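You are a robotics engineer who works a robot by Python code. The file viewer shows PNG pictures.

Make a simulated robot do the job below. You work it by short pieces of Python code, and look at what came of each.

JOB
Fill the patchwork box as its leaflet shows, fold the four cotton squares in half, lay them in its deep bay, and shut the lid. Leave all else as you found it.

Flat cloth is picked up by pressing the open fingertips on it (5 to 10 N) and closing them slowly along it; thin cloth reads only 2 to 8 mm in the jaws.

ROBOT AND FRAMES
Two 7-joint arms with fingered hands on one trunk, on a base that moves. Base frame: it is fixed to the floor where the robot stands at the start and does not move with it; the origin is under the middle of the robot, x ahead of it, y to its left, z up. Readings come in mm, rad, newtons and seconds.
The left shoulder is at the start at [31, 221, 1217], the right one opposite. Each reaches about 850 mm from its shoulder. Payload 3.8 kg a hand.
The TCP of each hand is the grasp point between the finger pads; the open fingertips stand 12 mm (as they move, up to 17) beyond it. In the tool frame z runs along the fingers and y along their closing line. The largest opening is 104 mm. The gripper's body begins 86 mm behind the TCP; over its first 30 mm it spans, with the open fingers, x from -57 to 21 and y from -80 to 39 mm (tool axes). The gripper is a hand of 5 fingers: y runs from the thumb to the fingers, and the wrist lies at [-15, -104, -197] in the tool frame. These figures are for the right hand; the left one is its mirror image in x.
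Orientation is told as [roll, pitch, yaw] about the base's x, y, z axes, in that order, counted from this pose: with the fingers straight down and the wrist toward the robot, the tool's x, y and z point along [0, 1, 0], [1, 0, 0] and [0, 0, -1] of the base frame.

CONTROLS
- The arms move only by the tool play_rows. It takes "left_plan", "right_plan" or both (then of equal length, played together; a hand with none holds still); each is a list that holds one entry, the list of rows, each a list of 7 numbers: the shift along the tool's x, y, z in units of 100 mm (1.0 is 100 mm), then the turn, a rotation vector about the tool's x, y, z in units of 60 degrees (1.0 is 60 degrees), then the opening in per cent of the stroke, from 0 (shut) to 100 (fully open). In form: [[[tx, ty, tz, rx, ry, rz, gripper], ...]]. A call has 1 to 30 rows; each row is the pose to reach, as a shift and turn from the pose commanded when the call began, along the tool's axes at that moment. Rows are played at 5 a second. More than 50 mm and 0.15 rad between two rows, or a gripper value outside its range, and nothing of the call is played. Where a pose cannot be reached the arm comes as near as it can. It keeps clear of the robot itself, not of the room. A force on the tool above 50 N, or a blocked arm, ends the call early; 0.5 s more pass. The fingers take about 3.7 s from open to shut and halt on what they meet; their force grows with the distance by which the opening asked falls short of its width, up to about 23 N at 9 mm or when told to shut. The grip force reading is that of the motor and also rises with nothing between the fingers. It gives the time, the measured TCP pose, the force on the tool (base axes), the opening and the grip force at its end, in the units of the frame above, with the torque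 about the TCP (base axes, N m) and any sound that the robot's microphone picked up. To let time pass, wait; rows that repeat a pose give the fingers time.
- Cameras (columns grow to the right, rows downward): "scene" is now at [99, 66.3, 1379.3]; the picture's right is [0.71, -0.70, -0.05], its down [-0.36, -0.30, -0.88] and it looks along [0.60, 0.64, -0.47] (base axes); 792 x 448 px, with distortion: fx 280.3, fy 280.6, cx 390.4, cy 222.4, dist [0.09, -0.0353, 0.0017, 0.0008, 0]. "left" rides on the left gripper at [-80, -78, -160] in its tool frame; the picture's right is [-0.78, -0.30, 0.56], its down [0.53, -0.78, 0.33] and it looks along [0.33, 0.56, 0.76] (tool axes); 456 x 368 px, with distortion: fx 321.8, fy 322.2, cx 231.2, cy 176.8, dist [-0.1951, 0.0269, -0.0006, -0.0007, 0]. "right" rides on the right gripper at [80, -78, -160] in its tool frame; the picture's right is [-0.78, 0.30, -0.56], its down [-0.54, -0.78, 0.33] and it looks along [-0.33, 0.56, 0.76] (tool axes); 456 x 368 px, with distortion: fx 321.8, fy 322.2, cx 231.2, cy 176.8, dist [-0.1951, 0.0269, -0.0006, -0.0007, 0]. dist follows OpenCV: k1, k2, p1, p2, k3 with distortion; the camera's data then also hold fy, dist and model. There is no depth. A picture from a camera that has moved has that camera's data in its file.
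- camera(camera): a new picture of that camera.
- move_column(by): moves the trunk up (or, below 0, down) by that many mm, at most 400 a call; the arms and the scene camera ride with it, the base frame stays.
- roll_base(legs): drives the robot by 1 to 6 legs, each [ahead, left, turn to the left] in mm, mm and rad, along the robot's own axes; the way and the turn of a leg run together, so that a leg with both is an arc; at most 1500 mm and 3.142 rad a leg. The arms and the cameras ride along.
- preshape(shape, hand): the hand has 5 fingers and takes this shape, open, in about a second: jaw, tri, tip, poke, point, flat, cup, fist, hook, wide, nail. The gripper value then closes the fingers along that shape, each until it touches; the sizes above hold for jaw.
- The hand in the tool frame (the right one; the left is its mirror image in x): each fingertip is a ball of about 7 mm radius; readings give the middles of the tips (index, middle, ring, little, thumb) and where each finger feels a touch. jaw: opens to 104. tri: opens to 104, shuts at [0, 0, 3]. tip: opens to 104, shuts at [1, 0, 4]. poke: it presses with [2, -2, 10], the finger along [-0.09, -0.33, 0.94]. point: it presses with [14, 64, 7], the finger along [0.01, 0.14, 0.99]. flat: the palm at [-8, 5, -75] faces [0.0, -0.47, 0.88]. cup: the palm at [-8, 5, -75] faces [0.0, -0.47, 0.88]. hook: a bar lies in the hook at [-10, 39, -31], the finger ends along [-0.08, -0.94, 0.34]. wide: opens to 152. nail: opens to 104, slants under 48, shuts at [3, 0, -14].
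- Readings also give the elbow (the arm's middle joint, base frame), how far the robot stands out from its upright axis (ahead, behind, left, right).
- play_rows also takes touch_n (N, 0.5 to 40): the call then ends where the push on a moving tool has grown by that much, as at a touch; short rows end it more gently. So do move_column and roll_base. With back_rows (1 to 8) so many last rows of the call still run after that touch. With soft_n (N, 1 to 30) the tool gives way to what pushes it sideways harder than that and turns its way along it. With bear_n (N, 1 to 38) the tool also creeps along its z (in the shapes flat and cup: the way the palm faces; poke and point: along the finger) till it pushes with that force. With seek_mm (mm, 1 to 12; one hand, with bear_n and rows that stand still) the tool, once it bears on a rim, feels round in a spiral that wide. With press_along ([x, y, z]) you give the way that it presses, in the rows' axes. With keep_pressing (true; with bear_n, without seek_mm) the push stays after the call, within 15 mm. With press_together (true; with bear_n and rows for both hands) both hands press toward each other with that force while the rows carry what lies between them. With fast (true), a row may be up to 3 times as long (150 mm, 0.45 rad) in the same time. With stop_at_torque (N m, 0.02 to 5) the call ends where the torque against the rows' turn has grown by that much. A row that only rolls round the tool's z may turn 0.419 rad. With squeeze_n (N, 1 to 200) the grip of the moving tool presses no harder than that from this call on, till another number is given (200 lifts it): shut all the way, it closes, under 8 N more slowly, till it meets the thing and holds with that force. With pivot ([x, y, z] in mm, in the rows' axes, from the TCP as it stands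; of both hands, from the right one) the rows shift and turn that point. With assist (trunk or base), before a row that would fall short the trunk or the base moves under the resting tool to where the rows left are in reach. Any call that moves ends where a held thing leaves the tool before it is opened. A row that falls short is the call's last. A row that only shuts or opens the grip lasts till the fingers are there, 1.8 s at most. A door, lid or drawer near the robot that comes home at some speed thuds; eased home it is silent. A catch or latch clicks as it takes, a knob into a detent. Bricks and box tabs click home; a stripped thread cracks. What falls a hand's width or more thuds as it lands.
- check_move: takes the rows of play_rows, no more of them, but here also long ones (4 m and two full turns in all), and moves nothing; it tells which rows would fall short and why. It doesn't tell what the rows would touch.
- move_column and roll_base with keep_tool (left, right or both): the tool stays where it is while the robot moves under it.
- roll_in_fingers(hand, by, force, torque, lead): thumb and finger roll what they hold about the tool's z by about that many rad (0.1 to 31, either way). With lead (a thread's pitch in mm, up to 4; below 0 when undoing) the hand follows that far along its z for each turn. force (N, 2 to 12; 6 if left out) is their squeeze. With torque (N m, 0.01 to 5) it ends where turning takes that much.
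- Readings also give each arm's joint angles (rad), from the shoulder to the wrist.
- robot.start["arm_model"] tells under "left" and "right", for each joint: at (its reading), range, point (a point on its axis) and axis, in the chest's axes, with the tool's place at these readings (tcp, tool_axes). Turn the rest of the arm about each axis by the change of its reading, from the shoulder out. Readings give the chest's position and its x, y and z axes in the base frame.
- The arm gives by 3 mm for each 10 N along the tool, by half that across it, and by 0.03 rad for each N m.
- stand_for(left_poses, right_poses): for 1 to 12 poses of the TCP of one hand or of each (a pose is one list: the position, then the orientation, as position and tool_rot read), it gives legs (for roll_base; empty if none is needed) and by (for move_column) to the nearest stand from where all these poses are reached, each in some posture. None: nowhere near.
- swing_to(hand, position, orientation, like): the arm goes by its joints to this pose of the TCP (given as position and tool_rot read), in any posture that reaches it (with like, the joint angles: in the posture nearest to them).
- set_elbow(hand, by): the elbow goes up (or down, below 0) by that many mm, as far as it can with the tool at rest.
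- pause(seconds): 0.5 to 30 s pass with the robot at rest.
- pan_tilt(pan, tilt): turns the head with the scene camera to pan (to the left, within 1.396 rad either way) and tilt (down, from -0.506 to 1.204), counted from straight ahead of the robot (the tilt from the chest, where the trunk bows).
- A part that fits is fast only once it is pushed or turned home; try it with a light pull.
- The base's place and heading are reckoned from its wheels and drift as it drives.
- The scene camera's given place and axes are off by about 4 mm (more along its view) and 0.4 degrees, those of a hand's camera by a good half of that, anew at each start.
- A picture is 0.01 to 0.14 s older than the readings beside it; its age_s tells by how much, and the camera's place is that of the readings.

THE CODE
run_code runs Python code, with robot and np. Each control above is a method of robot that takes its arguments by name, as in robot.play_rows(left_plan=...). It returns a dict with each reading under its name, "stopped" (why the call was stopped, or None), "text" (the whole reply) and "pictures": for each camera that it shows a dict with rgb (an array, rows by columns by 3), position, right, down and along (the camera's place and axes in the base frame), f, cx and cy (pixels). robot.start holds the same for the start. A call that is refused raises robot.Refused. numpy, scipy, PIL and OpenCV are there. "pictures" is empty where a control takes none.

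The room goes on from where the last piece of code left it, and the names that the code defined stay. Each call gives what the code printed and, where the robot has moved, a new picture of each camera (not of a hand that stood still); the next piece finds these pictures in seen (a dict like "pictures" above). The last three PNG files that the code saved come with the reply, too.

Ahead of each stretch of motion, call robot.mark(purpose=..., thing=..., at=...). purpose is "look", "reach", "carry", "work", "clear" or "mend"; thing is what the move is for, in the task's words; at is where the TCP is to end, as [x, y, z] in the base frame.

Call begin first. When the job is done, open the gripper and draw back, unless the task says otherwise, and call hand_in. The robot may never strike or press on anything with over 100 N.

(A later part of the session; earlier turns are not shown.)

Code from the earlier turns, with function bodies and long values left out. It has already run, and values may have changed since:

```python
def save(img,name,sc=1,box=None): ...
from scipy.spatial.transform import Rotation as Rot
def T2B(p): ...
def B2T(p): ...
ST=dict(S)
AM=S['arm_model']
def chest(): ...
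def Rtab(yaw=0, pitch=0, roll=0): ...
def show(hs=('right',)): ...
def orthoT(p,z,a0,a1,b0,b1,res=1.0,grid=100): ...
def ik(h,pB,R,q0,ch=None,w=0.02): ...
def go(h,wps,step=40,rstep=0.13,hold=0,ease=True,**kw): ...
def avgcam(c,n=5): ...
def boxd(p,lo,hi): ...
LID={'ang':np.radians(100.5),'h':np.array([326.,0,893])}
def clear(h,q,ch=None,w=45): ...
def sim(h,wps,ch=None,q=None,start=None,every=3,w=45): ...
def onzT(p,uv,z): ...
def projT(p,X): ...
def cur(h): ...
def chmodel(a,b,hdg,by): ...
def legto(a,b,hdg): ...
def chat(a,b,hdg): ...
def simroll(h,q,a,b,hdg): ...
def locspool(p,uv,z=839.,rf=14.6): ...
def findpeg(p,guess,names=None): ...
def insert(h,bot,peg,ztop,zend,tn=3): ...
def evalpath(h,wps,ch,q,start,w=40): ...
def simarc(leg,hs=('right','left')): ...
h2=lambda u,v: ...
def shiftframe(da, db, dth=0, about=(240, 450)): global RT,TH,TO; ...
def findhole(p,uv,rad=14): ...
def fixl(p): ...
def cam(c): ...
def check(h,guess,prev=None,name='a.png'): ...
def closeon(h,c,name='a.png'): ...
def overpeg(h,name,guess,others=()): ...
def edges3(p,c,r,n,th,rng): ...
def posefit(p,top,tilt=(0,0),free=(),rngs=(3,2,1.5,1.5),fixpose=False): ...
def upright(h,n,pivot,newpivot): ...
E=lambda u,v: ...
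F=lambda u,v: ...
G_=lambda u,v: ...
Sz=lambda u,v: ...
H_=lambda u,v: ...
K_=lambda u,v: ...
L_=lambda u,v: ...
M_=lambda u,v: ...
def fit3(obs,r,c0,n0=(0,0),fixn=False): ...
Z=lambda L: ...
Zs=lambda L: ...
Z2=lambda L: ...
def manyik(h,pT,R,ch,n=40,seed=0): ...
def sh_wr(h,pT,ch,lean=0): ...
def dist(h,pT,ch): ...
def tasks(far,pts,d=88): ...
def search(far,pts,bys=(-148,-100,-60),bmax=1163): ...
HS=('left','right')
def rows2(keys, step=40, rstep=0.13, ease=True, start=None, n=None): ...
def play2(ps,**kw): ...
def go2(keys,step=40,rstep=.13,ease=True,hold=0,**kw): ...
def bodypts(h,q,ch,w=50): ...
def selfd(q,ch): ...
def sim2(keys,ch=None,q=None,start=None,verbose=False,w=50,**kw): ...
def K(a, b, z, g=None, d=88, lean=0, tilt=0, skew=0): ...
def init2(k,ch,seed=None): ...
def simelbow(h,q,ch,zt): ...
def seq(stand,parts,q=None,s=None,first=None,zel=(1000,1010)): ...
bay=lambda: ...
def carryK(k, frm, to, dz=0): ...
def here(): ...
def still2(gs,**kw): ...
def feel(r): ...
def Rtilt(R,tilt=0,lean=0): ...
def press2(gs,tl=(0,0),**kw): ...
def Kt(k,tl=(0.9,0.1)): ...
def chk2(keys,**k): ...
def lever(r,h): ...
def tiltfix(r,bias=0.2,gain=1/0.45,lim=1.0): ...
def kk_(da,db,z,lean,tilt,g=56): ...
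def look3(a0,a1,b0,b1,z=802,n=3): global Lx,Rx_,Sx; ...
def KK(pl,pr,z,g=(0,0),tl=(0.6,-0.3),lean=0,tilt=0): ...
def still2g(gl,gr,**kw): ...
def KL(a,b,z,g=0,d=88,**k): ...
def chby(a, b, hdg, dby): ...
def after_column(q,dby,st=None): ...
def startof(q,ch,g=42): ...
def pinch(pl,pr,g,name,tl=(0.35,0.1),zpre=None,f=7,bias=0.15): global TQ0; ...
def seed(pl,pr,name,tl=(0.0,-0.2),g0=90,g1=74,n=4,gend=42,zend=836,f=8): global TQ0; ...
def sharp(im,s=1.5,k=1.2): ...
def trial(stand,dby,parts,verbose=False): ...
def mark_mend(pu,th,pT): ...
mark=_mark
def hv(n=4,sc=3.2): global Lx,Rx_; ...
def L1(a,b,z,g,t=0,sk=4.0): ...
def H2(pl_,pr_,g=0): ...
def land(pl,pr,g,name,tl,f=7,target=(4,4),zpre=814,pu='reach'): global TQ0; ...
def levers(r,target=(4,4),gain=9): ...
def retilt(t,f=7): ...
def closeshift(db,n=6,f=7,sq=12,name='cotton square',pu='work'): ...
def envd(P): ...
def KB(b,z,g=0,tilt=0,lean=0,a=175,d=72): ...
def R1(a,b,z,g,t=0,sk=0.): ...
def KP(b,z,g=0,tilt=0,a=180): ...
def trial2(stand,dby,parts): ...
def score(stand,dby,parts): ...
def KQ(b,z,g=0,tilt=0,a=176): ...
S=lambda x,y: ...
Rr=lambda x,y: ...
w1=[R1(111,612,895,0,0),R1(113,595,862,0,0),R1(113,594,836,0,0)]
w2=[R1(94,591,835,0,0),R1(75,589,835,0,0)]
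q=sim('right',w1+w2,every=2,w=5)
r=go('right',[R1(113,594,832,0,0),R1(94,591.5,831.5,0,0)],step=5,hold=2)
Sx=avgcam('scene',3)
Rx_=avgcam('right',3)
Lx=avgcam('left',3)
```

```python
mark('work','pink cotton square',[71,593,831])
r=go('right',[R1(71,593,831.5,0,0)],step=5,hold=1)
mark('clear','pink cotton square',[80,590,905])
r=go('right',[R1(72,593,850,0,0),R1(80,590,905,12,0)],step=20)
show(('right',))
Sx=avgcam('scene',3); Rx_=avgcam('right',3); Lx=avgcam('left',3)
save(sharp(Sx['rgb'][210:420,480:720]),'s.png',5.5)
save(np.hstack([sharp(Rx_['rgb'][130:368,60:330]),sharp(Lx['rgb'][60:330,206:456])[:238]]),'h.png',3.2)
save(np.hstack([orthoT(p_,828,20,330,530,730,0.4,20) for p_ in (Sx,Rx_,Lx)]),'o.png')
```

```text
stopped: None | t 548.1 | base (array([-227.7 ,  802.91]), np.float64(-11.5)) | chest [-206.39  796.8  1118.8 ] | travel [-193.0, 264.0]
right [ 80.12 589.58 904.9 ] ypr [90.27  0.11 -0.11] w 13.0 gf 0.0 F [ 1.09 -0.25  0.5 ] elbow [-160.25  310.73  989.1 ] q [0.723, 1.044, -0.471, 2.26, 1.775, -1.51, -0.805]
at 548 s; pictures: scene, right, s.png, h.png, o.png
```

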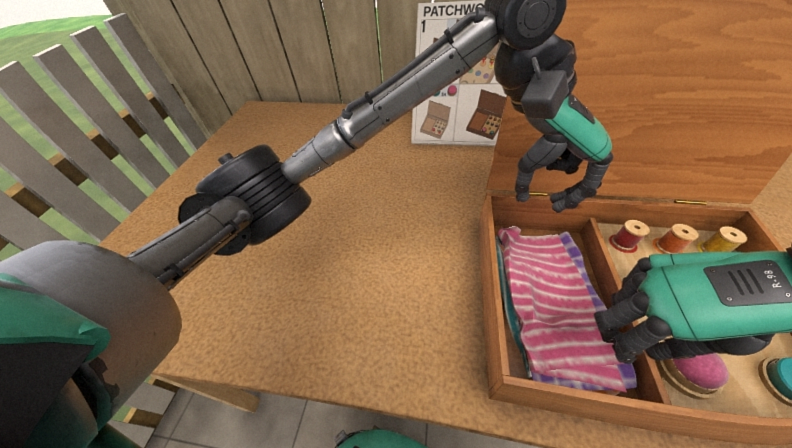

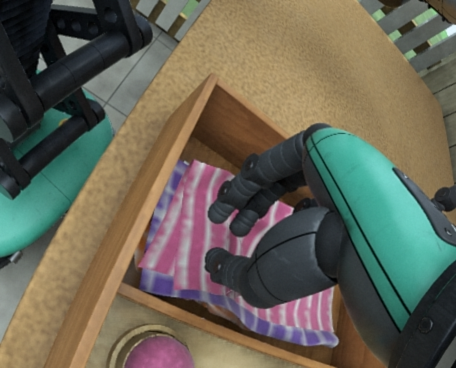

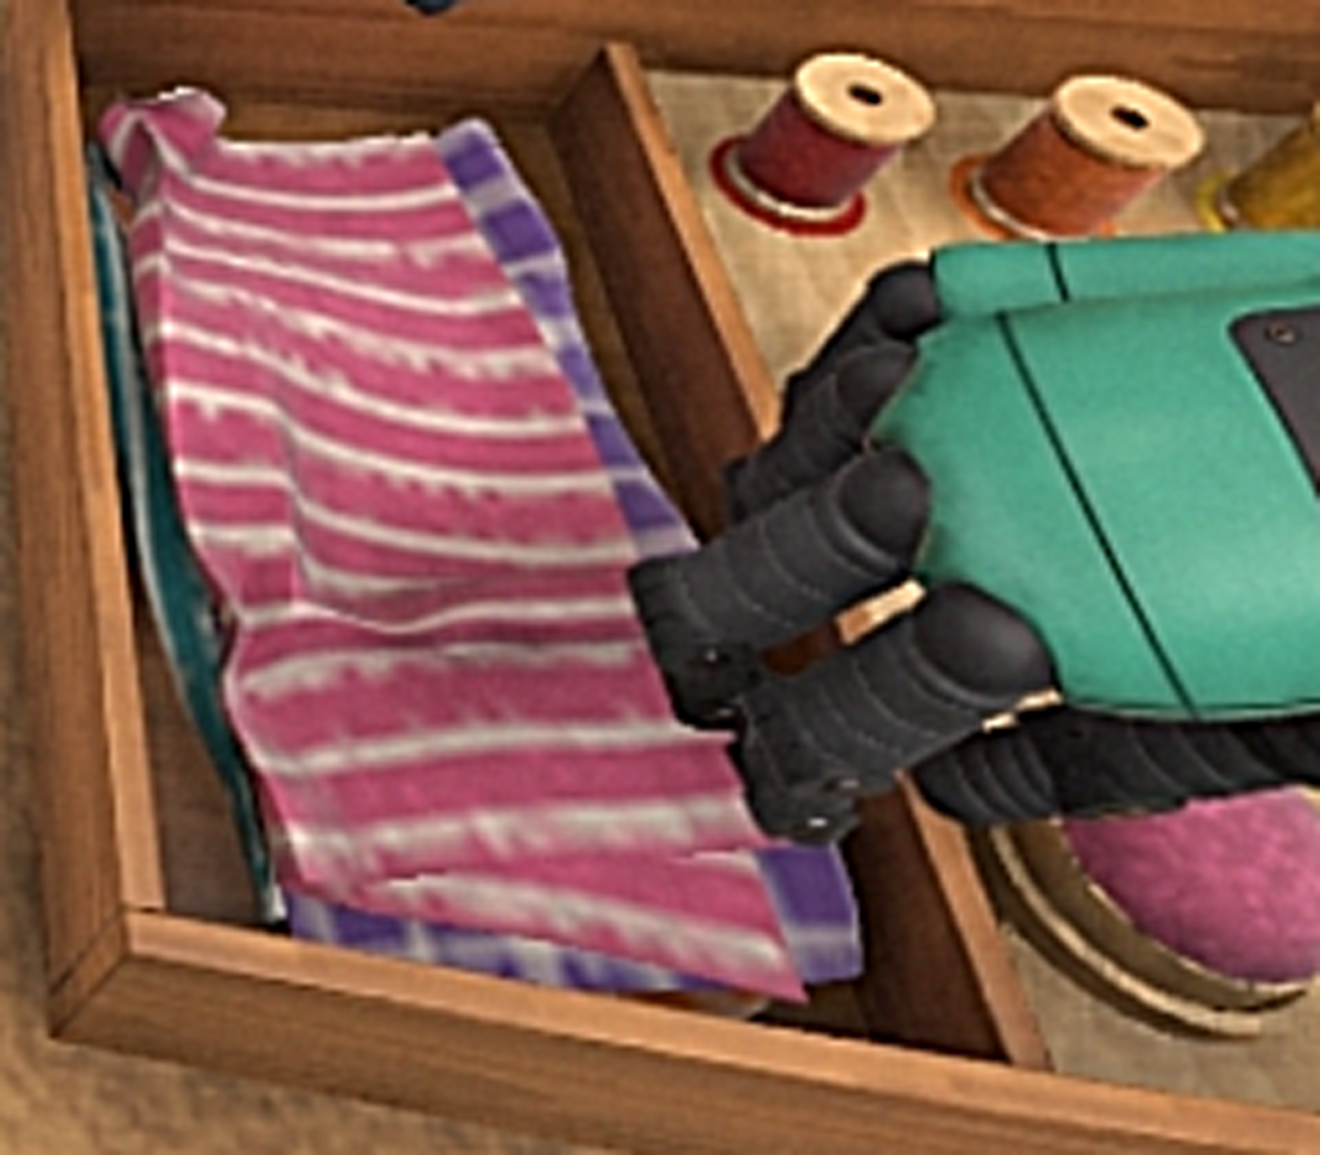

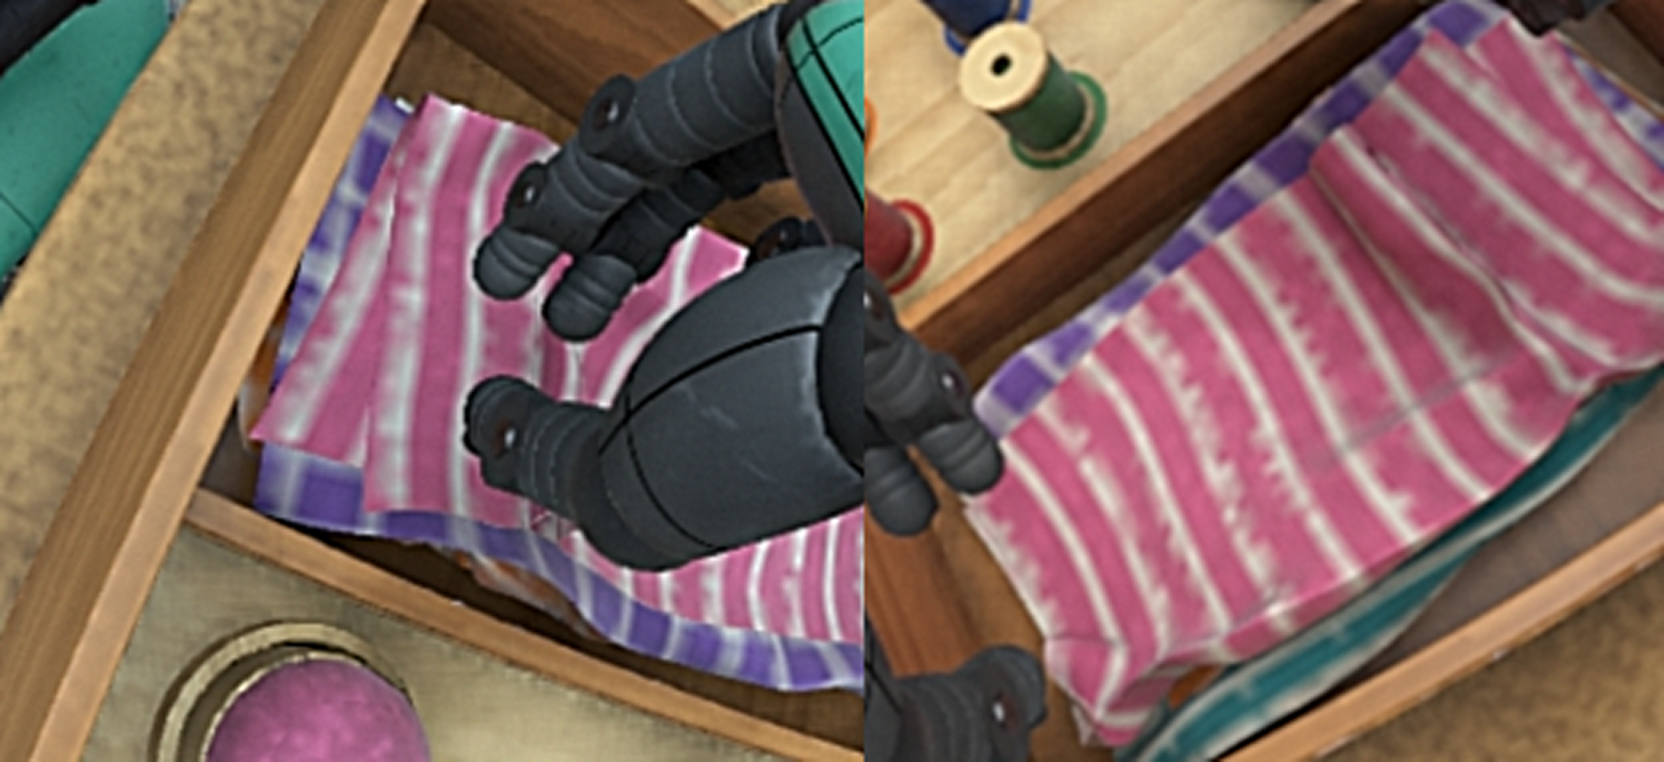

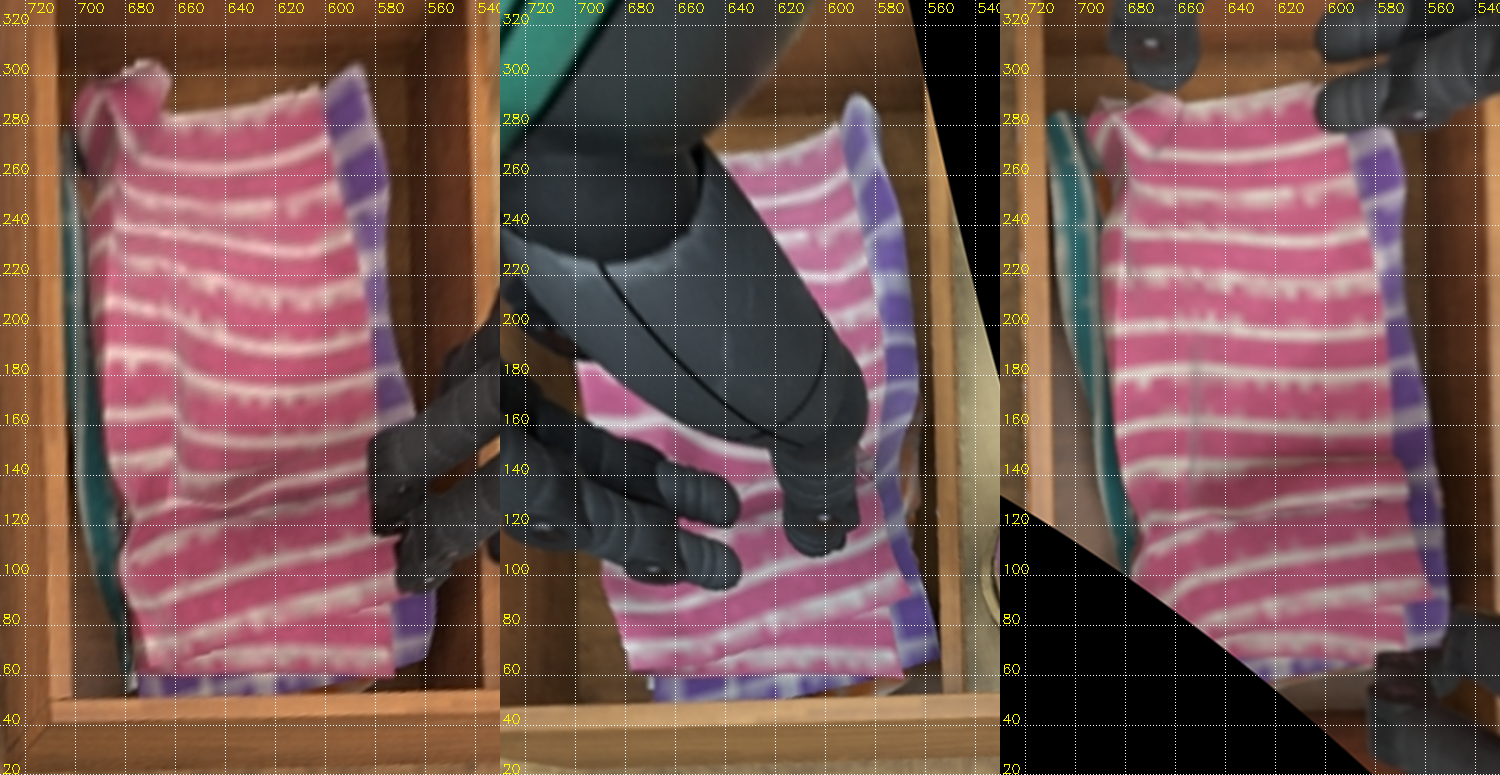

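```python
mark('work','pink cotton square',[78,593,827])
r=go('right',[R1(103,592,860,0,0),R1(106,592,838,0,0)],step=14)
r=go('right',[R1(106,592,827.5,0,0),R1(78,593,827,0,0)],step=5,hold=2,touch_n=6)
show(('right',)); print(ST['right_mean force'])
Sx=avgcam('scene',3); Rx_=avgcam('right',3); Lx=avgcam('left',3)
save(sharp(Sx['rgb'][210:420,480:720]),'s.png',5.5)
save(np.hstack([sharp(Rx_['rgb'][130:368,60:330]),sharp(Lx['rgb'][60:330,206:456])[:238]]),'h.png',3.2)
```

```text
stopped: None | t 552.4 | base (array([-227.7 ,  802.91]), np.float64(-11.5)) | chest [-206.39  796.8  1118.8 ] | travel [-193.0, 264.0]
right [ 79.01 592.87 826.9 ] ypr [89.7   0.   -0.11] w 0.0 gf 18.2 F [ 0.97 -0.52  0.6 ] elbow [-182.36  314.69  974.  ] q [0.557, 1.054, -0.55, 2.227, 1.625, -1.365, -0.925]
[1.14, -0.05, 0.54]
at 553 s; pictures: scene, right, s.png, h.png
```

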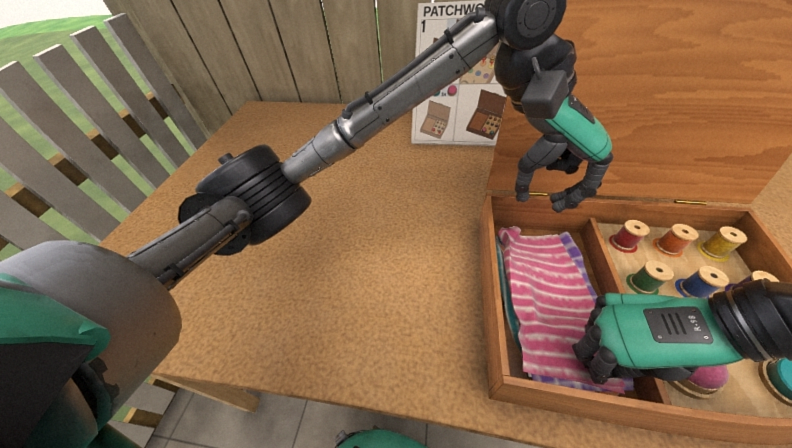

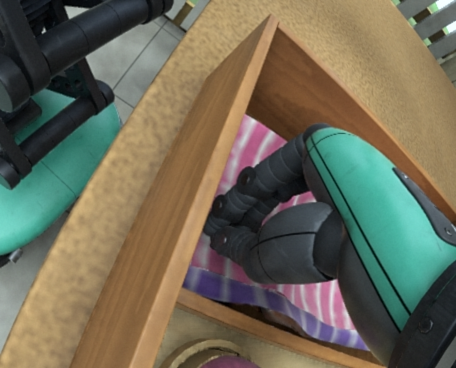

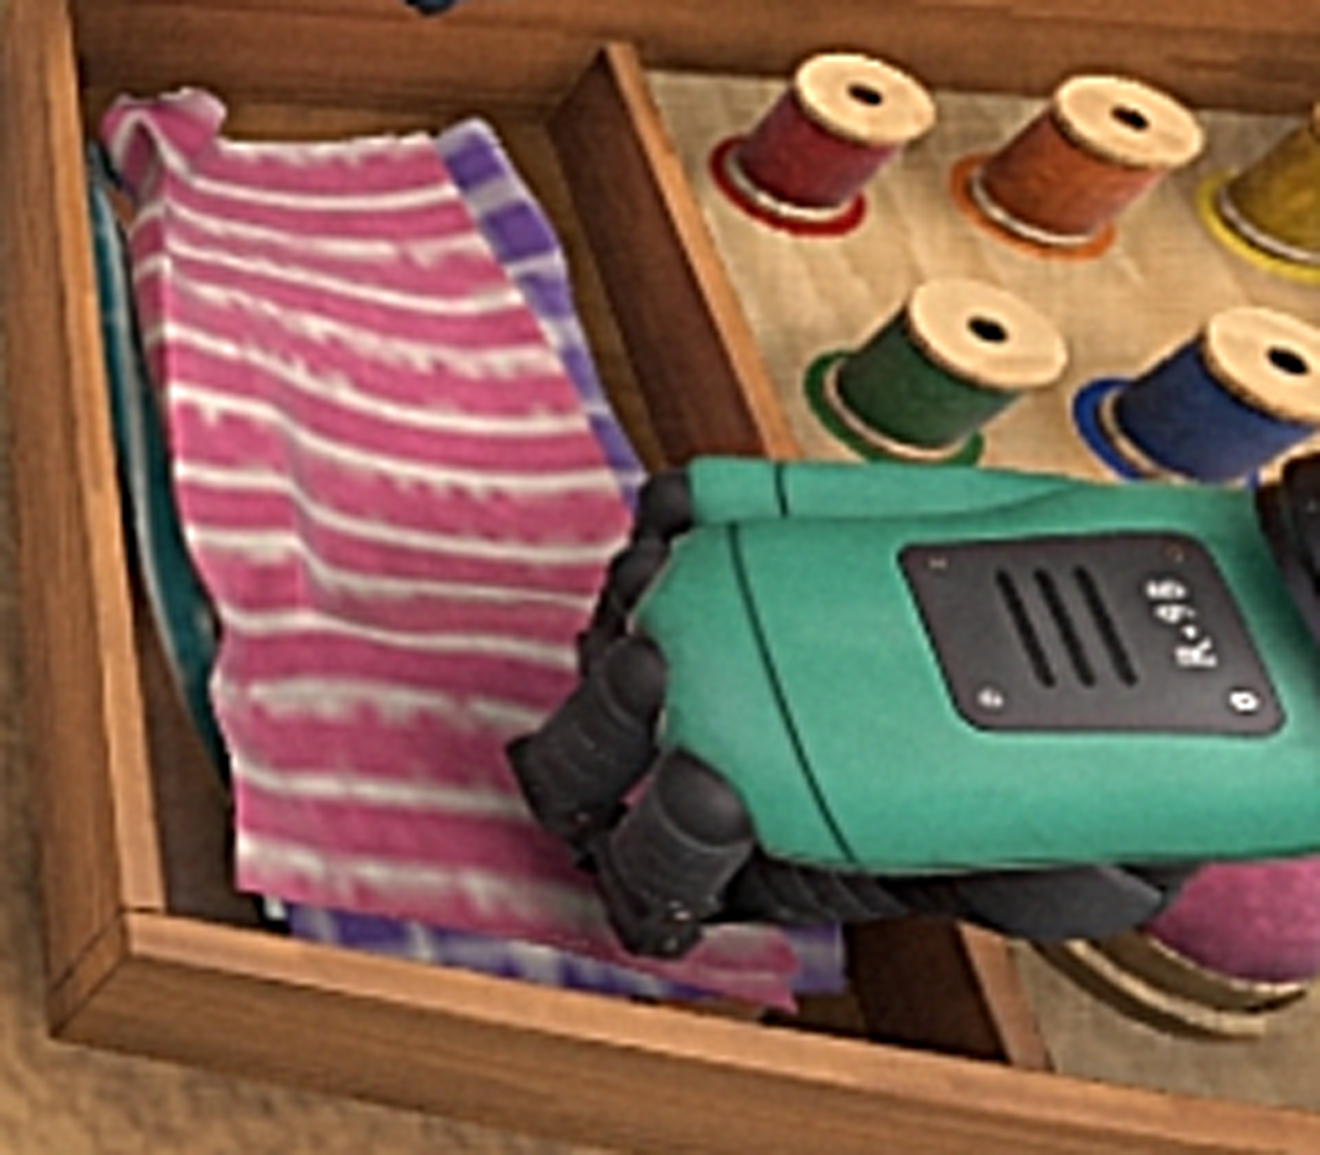

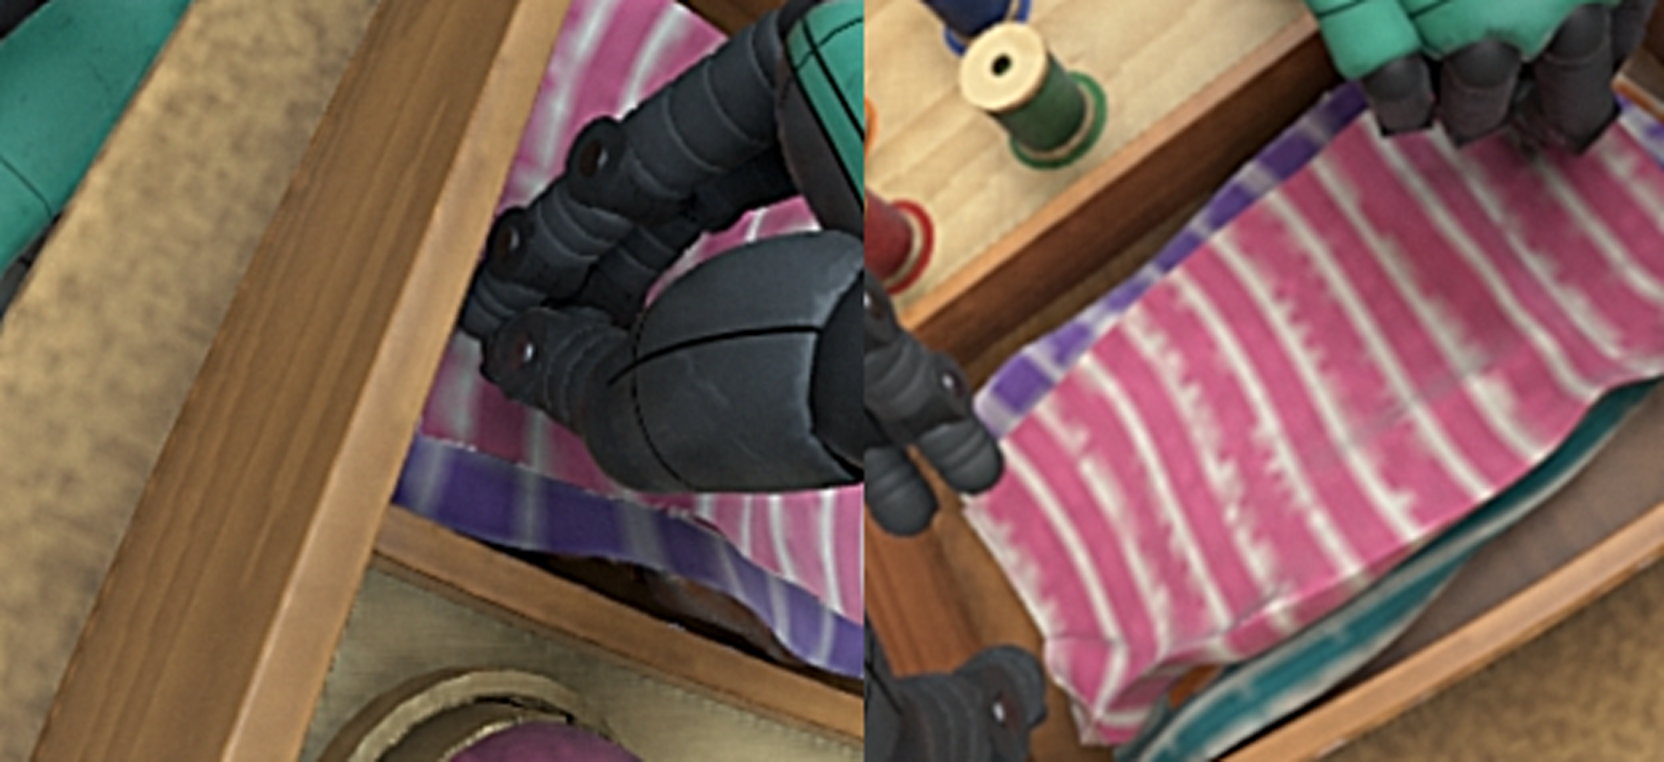

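```python
pics={k:v for k,v in globals().items() if isinstance(v,dict) and 'rgb' in v}
for k,v in list(globals().items()):
    if isinstance(v,dict) and 'rgb' not in v:
        for k2,v2 in v.items():
            if isinstance(v2,dict) and 'rgb' in v2: pics[f'{k}.{k2}']=v2
for k2,v2 in robot.start['pictures'].items(): pics['start.'+k2]=v2
H0=np.array([417,540,1165.])
good=[]
for k,v in pics.items():
    try:
        c=B2T(np.array(v['position'])); d=T2B(H0)-np.array(v['position'])
        if d@np.array(v['along'])<=0: continue
        px=np.ravel(projT(v,H0)); h,w=v['rgb'].shape[:2]
        ang=np.degrees(np.arccos(d@np.array(v['along'])/np.linalg.norm(d)))
        if 0<px[0]<w and 0<px[1]<h and ang<62: good.append(k); print(k,c.round(),px.round(),(w,h))
    except Exception as e: print(k,'err',e)
print(len(pics))
```

```text
Traceback (most recent call last):
  File "code271", line 4, in <module>
    for k2,v2 in v.items():
                 ~~~~~~~^^
RuntimeError: dictionary changed size during iteration
at 553 s; pictures: none, as the robot has not moved
```

```python
def findpics():
    out={}
    G=dict(globals())
    for k,v in G.items():
        if k=='pics': continue
        if isinstance(v,dict) and 'rgb' in v: out[k]=v
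        elif isinstance(v,dict):
            for k2,v2 in list(v.items()):
                if isinstance(v2,dict) and 'rgb' in v2: out[f'{k}.{k2}']=v2
    for k2,v2 in robot.start['pictures'].items(): out['start.'+k2]=v2
    return out
pics=findpics()
H0=np.array([417,540,1165.])
good=[]
for k,v in pics.items():
    try:
        c=B2T(np.array(v['position'])); d=T2B(H0)-np.array(v['position'])
        if d@np.array(v['along'])<=0: continue
        px=np.ravel(projT(v,H0)); h,w=v['rgb'].shape[:2]
        ang=np.degrees(np.arccos(d@np.array(v['along'])/np.linalg.norm(d)))
        if 0<px[0]<w and 0<px[1]<h and ang<62: good.append(k); print(k,c.round(),px.round(),(w,h))
    except Exception as e: print(k,'err',e)
print(len(pics))
```

```text
P0.scene [-249.  160. 1379.] [358. 162.] (792, 448)
P0.left [  64.  353. 1368.] [ 75. 207.] (456, 368)
P1 [-243.  120. 1377.] [196. 170.] (792, 448)
P2.scene [-222.  370. 1377.] [637. 184.] (792, 448)
P2.right [ -33.  613. 1396.] [379. 178.] (456, 368)
P3.right [ 295.  442. 1403.] [ 58. 187.] (456, 368)
P3.scene [-185.  303. 1364.] [317. 112.] (792, 448)
CT.right [-322.   34. -161.] [29. 85.] (456, 368)
CT.left [-471.   98. -160.] [234. 217.] (456, 368)
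P4.scene [-185.  303. 1364.] [317. 112.] (792, 448)
P17.scene [ -41.  714. 1198.] [410.  36.] (792, 448)
v.P1 [-243.  120. 1377.] [196. 170.] (792, 448)
v.P0.scene [-249.  160. 1379.] [358. 162.] (792, 448)
v.P0.left [  64.  353. 1368.] [ 75. 207.] (456, 368)
v.P2.scene [-222.  370. 1377.] [637. 184.] (792, 448)
v.P2.right [ -33.  613. 1396.] [379. 178.] (456, 368)
v.P3.right [ 295.  442. 1403.] [ 58. 187.] (456, 368)
v.P3.scene [-185.  303. 1364.] [317. 112.] (792, 448)
v.CT.right [-322.   34. -161.] [29. 85.] (456, 368)
v.CT.left [-471.   98. -160.] [234. 217.] (456, 368)
v.P4.scene [-185.  303. 1364.] [317. 112.] (792, 448)
v.P17.scene [ -41.  714. 1198.] [410.  36.] (792, 448)
start.scene [-249.  160. 1379.] [358. 162.] (792, 448)
start.left [  63.  354. 1367.] [ 75. 205.] (456, 368)
227
at 553 s; pictures: none, as the robot has not moved
```

```python
from PIL import Image
def crop(p,X,r=50,sc=8):
    px=np.ravel(projT(p,X)); x0=int(max(0,px[0]-r)); y0=int(max(0,px[1]-r))
    im=Image.fromarray(p['rgb'][y0:y0+2*r,x0:x0+2*r]).resize((2*r*sc,2*r*sc),Image.BICUBIC); print(x0,y0)
    return np.array(im)
save(np.hstack([crop(pics['P3.right'],H0,58,7),crop(pics['P2.right'],H0,58,7)]),'a.png')
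save(np.hstack([crop(pics['P0.left'],H0,58,7),crop(pics['P0.scene'],H0,58,7)]),'b.png')
save(pics['P3.right']['rgb'],'c.png',3)
```

```text
0 129
320 119
17 149
299 104
at 553 s; pictures: a.png, b.png, c.png
```

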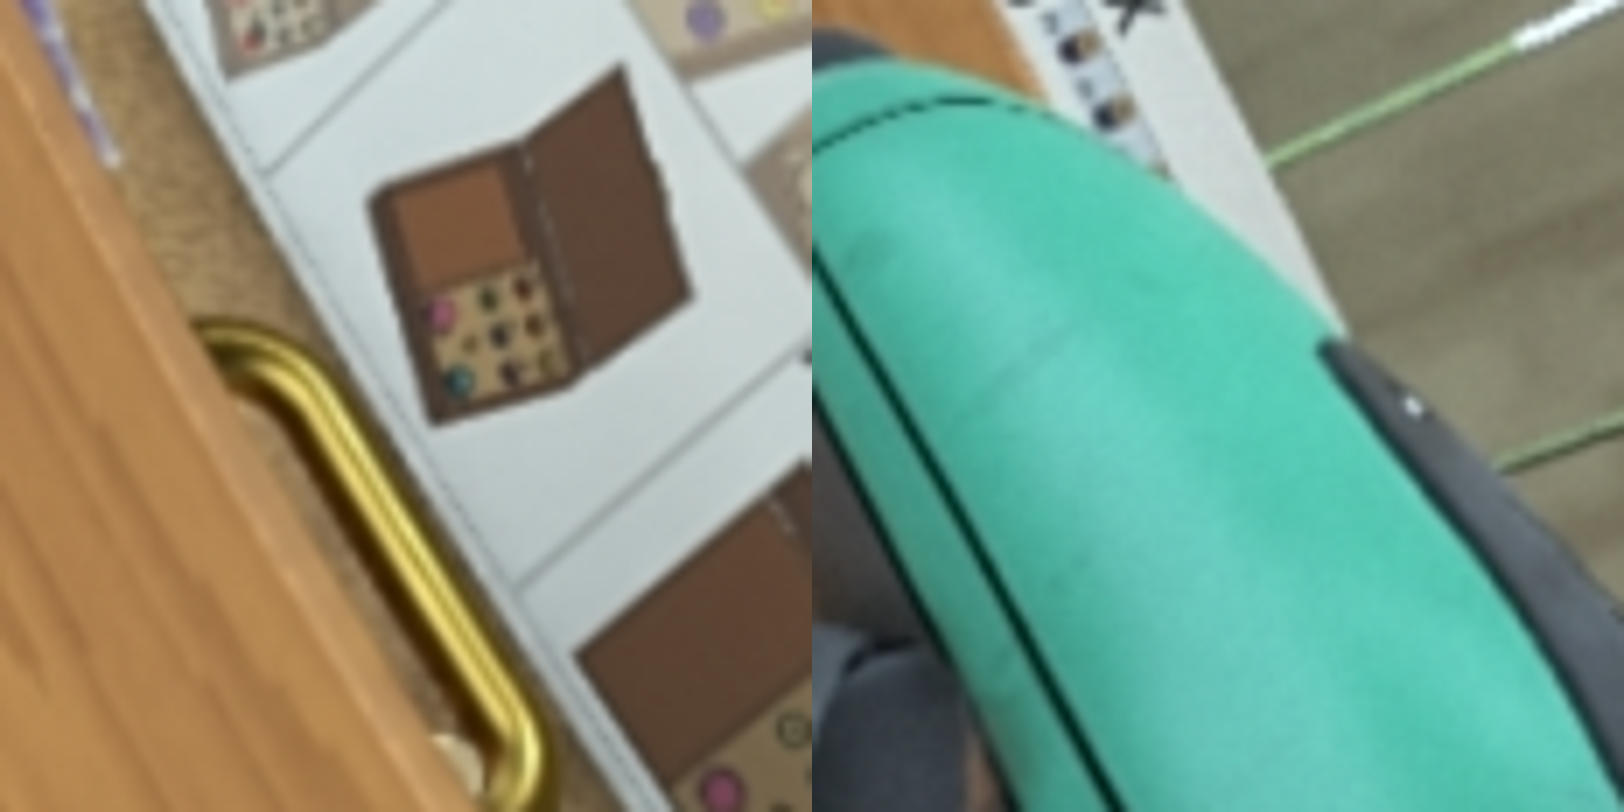

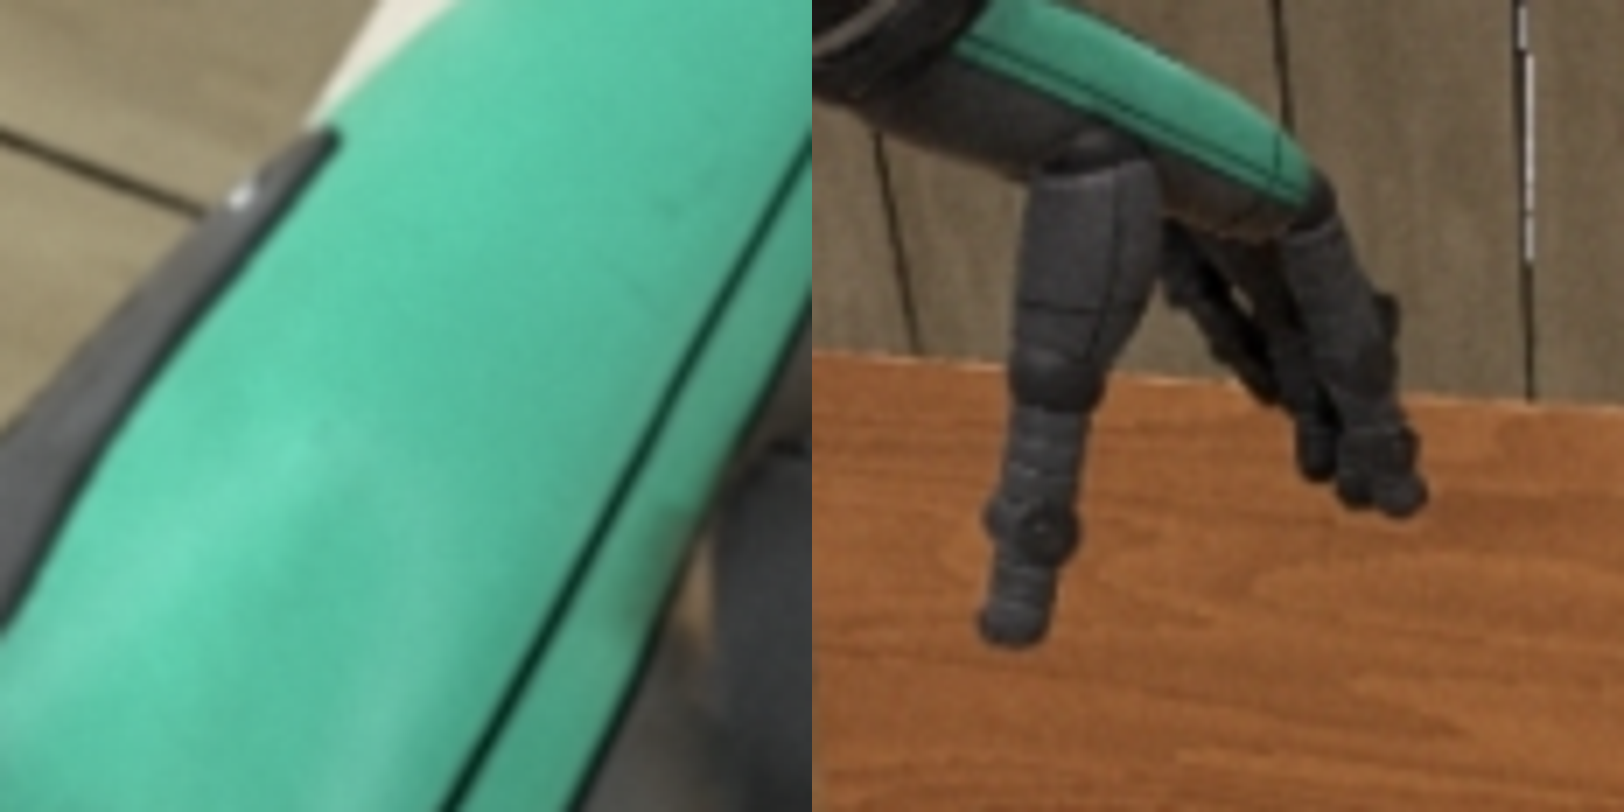

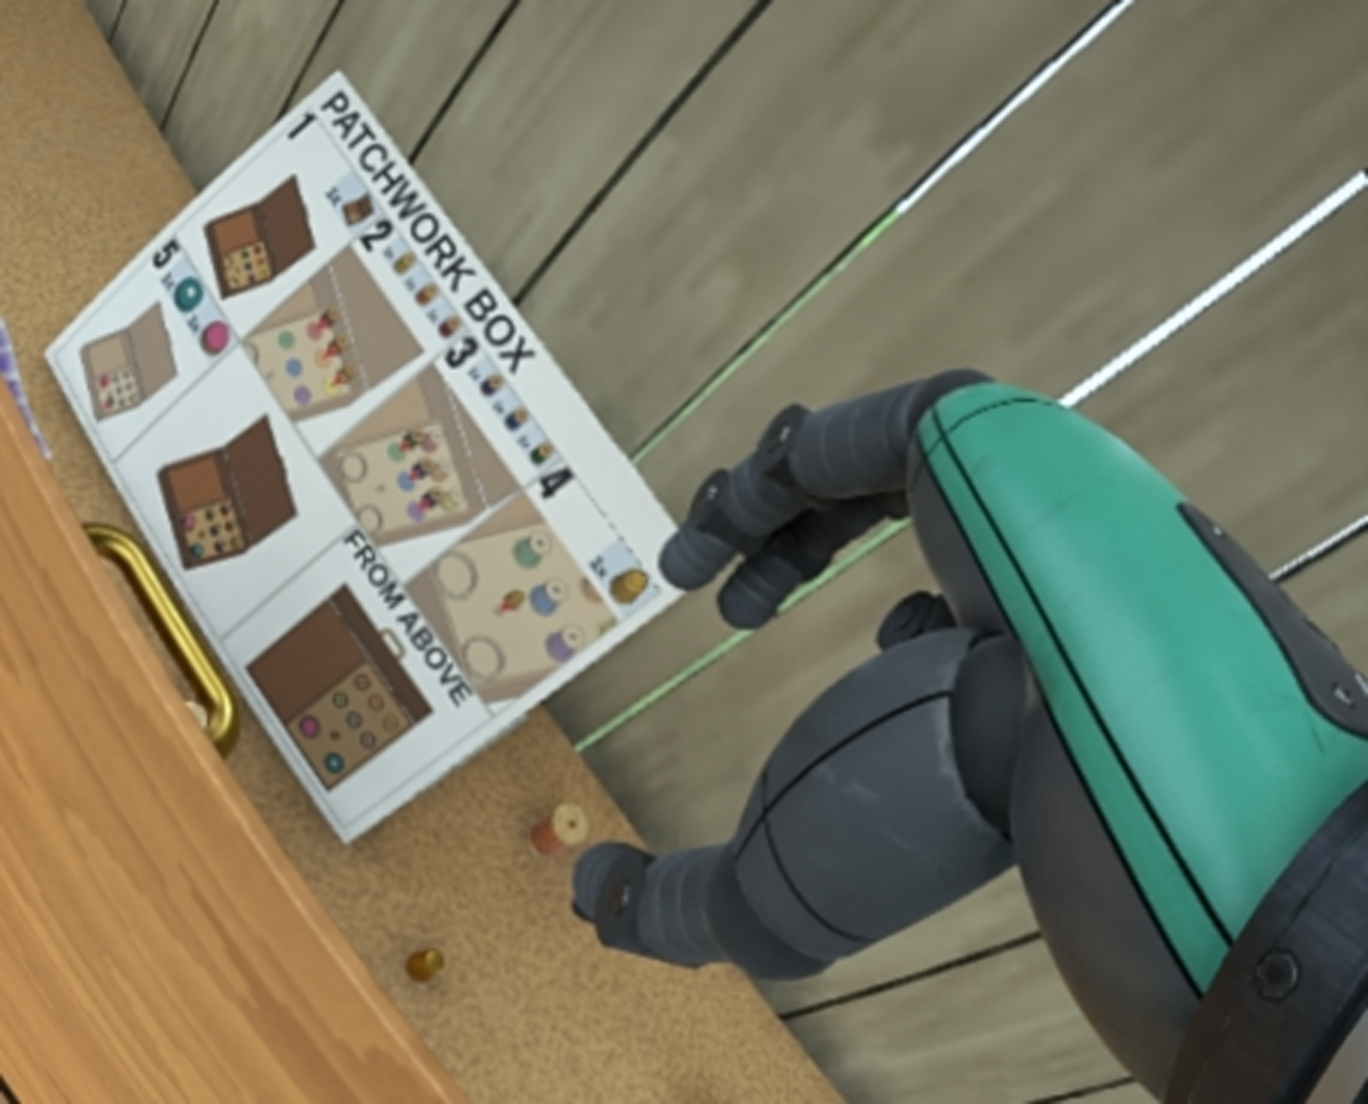

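```python
print({h:np.round(AM[h]['range'],2).tolist() for h in HS})
p=pics['P3.right']; C=B2T(np.array(p['position'])); print(C)
A7=lambda x,y:(x/7,y/7+129)
def atz(px,z): return np.round(onzT(p,px,z),1)
for nm,(x,y) in dict(inner1=(215,430),inner2=(375,705),outer1=(240,400),outer2=(400,690),barL1=(325,455),barL2=(465,700),barR1=(365,405),barR2=(520,660),end1=(205,345),end2=(510,800),bend1=(290,375),bend2=(525,745)).items():
    print(nm,atz(A7(x,y),1188),atz(A7(x,y),1150))
save(orthoT(p,1150,360,460,460,620,0.12,10),'o.png')
```

```text
{'left': [[-1.15, 2.97], [-0.4, 2.57], [-2.57, 2.57], [0.03, 2.51], [-2.86, 2.86], [-2.01, 2.01], [-3.0, 3.0]], 'right': [[-1.15, 2.97], [-0.4, 2.57], [-2.57, 2.57], [0.03, 2.51], [-2.86, 2.86], [-2.01, 2.01], [-3.0, 3.0]]}
[ 295.33  442.17 1403.3 ]
inner1 [ 385.7  535.7 1188. ] [ 401.7  552.2 1150. ]
inner2 [ 385.3  502.5 1188. ] [ 401.2  513.2 1150. ]
outer1 [ 389.8  537.9 1188. ] [ 406.4  554.8 1150. ]
outer2 [ 388.4  502.8 1188. ] [ 404.9  513.5 1150. ]
barL1 [ 394.8  528.8 1188. ] [ 412.4  544.1 1150. ]
barL2 [ 393.8  499.  1188. ] [ 411.2  509.  1150. ]
barR1 [ 401.7  532.4 1188. ] [ 420.4  548.3 1150. ]
barR2 [ 401.3  500.2 1188. ] [ 420.   510.4 1150. ]
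end1 [ 389.4  545.  1188. ] [ 406.   563.2 1150. ]
end2 [ 392.   487.8 1188. ] [ 409.1  495.9 1150. ]
bend1 [ 396.   538.6 1188. ] [ 413.8  555.6 1150. ]
bend2 [ 396.6  492.1 1188. ] [ 414.5  500.9 1150. ]
at 553 s; pictures: o.png
```

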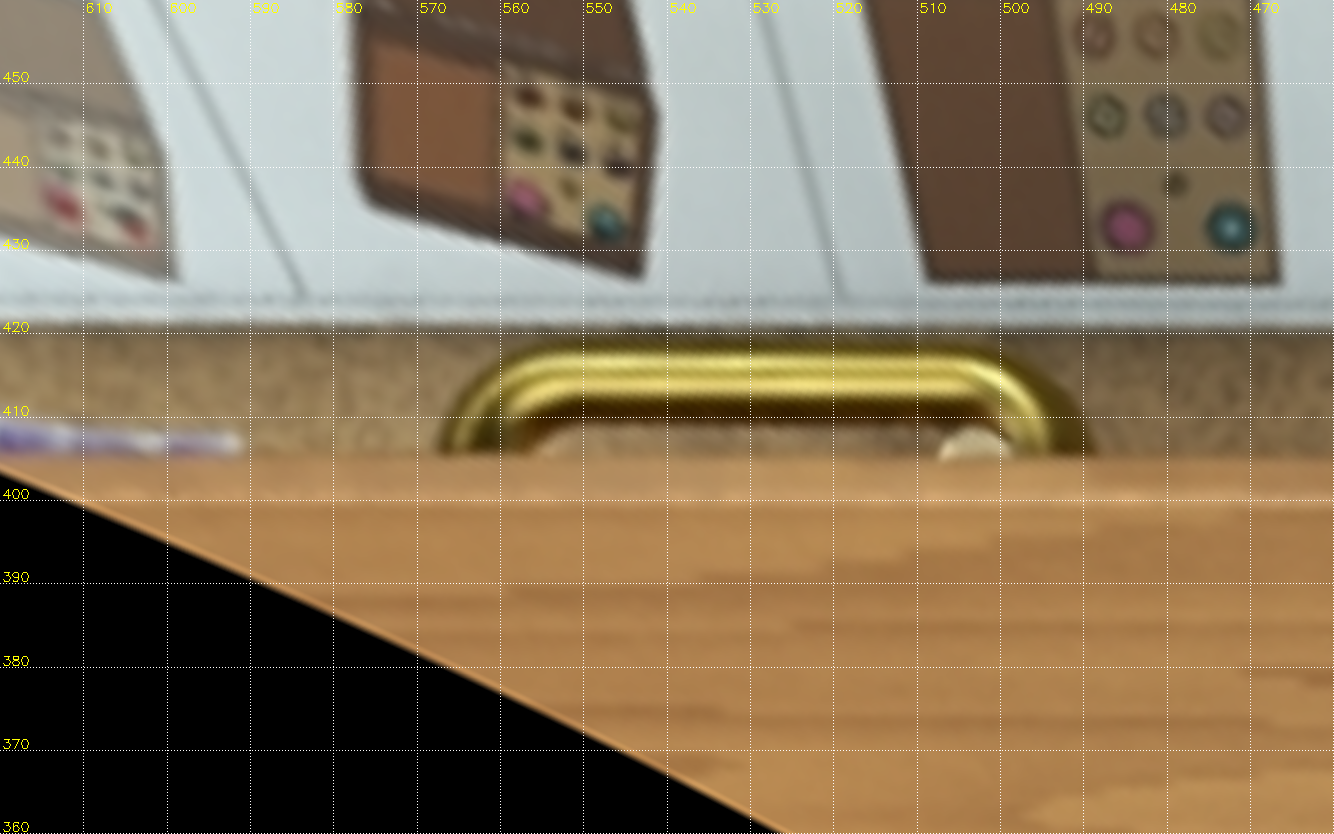

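```python
HB=dict(s=257.,n=48.,b=534.,h=np.array([326.,0,890.]))
def barT(th):
    t=np.radians(th); u=np.array([-np.cos(t),0,np.sin(t)]); n=np.array([u[2],0,-u[0]])
    p=HB['h']+HB['s']*u+HB['n']*n; p[1]=HB['b']; return p
def arcpose(th,f0,f1,th0=100.5,roll=0):
    f=f1+(f0-f1)*th/th0; return barT(th),Rtab(0,-f,0)@Rot.from_euler('y',roll,degrees=True).as_matrix()
qR=np.array(ST['right_joint angles']); qL=np.array(ST['left_joint angles'])
seeds=[np.array([1.4,.6,-.6,1.0,0.5,-1.5,0.]),np.array([1.4,1.0,-1.2,.9,1.2,-1.5,0.]),np.array([1.2,.2,0,1.0,0,-1.6,0.])]
def evalarc(st,dby,f0,f1,seed,verbose=False,roll=0):
    ch=chby(*st,dby); q=seed; out=dict(e=0,q4=[9,0],q6=0,arm=999,self=999,dq=0,mg=9)
    rg=np.array(AM['right']['range'])
    for i,th in enumerate(np.linspace(100.5,0,15)):
        pT,R=arcpose(th,f0,f1,roll=roll); q0=q; q,e,er,el,wr=ik('right',T2B(pT),R,q,ch)
        LID['ang']=np.radians(th); cl=clear('right',q,ch,10); LID['ang']=np.radians(100.5)
        X,r=bodypts('right',q,ch); sd=(boxd(X,[-100,-140,-260],[120,140,60])-r).min()
        out['e']=max(out['e'],round(e+100*er)); out['q4']=[min(out['q4'][0],round(q[3],2)),max(out['q4'][1],round(q[3],2))]; out['q6']=max(out['q6'],round(abs(q[5]),2)); out['arm']=min(out['arm'],cl[0][0]); out['self']=min(out['self'],round(sd))
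        out['mg']=min(out['mg'],round(float(np.minimum(q-rg[:,0],rg[:,1]-q).min()),2))
        if i: out['dq']=max(out['dq'],round(float(np.abs(q-q0).max()),2))
        if verbose: print(round(th),pT.round(),'el',el.round(),'wr',wr.round(),np.round(q,2).tolist(),cl[0],round(sd))
        if out['e']>5 and not verbose: break
    return out
import itertools,time
t0=time.time()
for st,dby,(f0,f1) in itertools.product([(-227.7,802.9,-11.5),(-190,780,0),(-190,760,15),(-200,750,30),(-210,740,40)],[120,200,255],[(-15,45),(-30,45)]):
    o=evalarc(st,dby,f0,f1,seeds[0])
    if o['e']<5: print(st,dby,f0,f1,{k:(np.array(v).tolist()) for k,v in o.items()})
print(time.time()-t0)
```

```text
(-190, 780, 0) 255 -15 45 {'e': 0, 'q4': [0.83, 2.48], 'q6': 1.49, 'arm': 71, 'self': -38, 'dq': 0.64, 'mg': 0.04}
1.9105639457702637
at 553 s; pictures: none, as the robot has not moved
```

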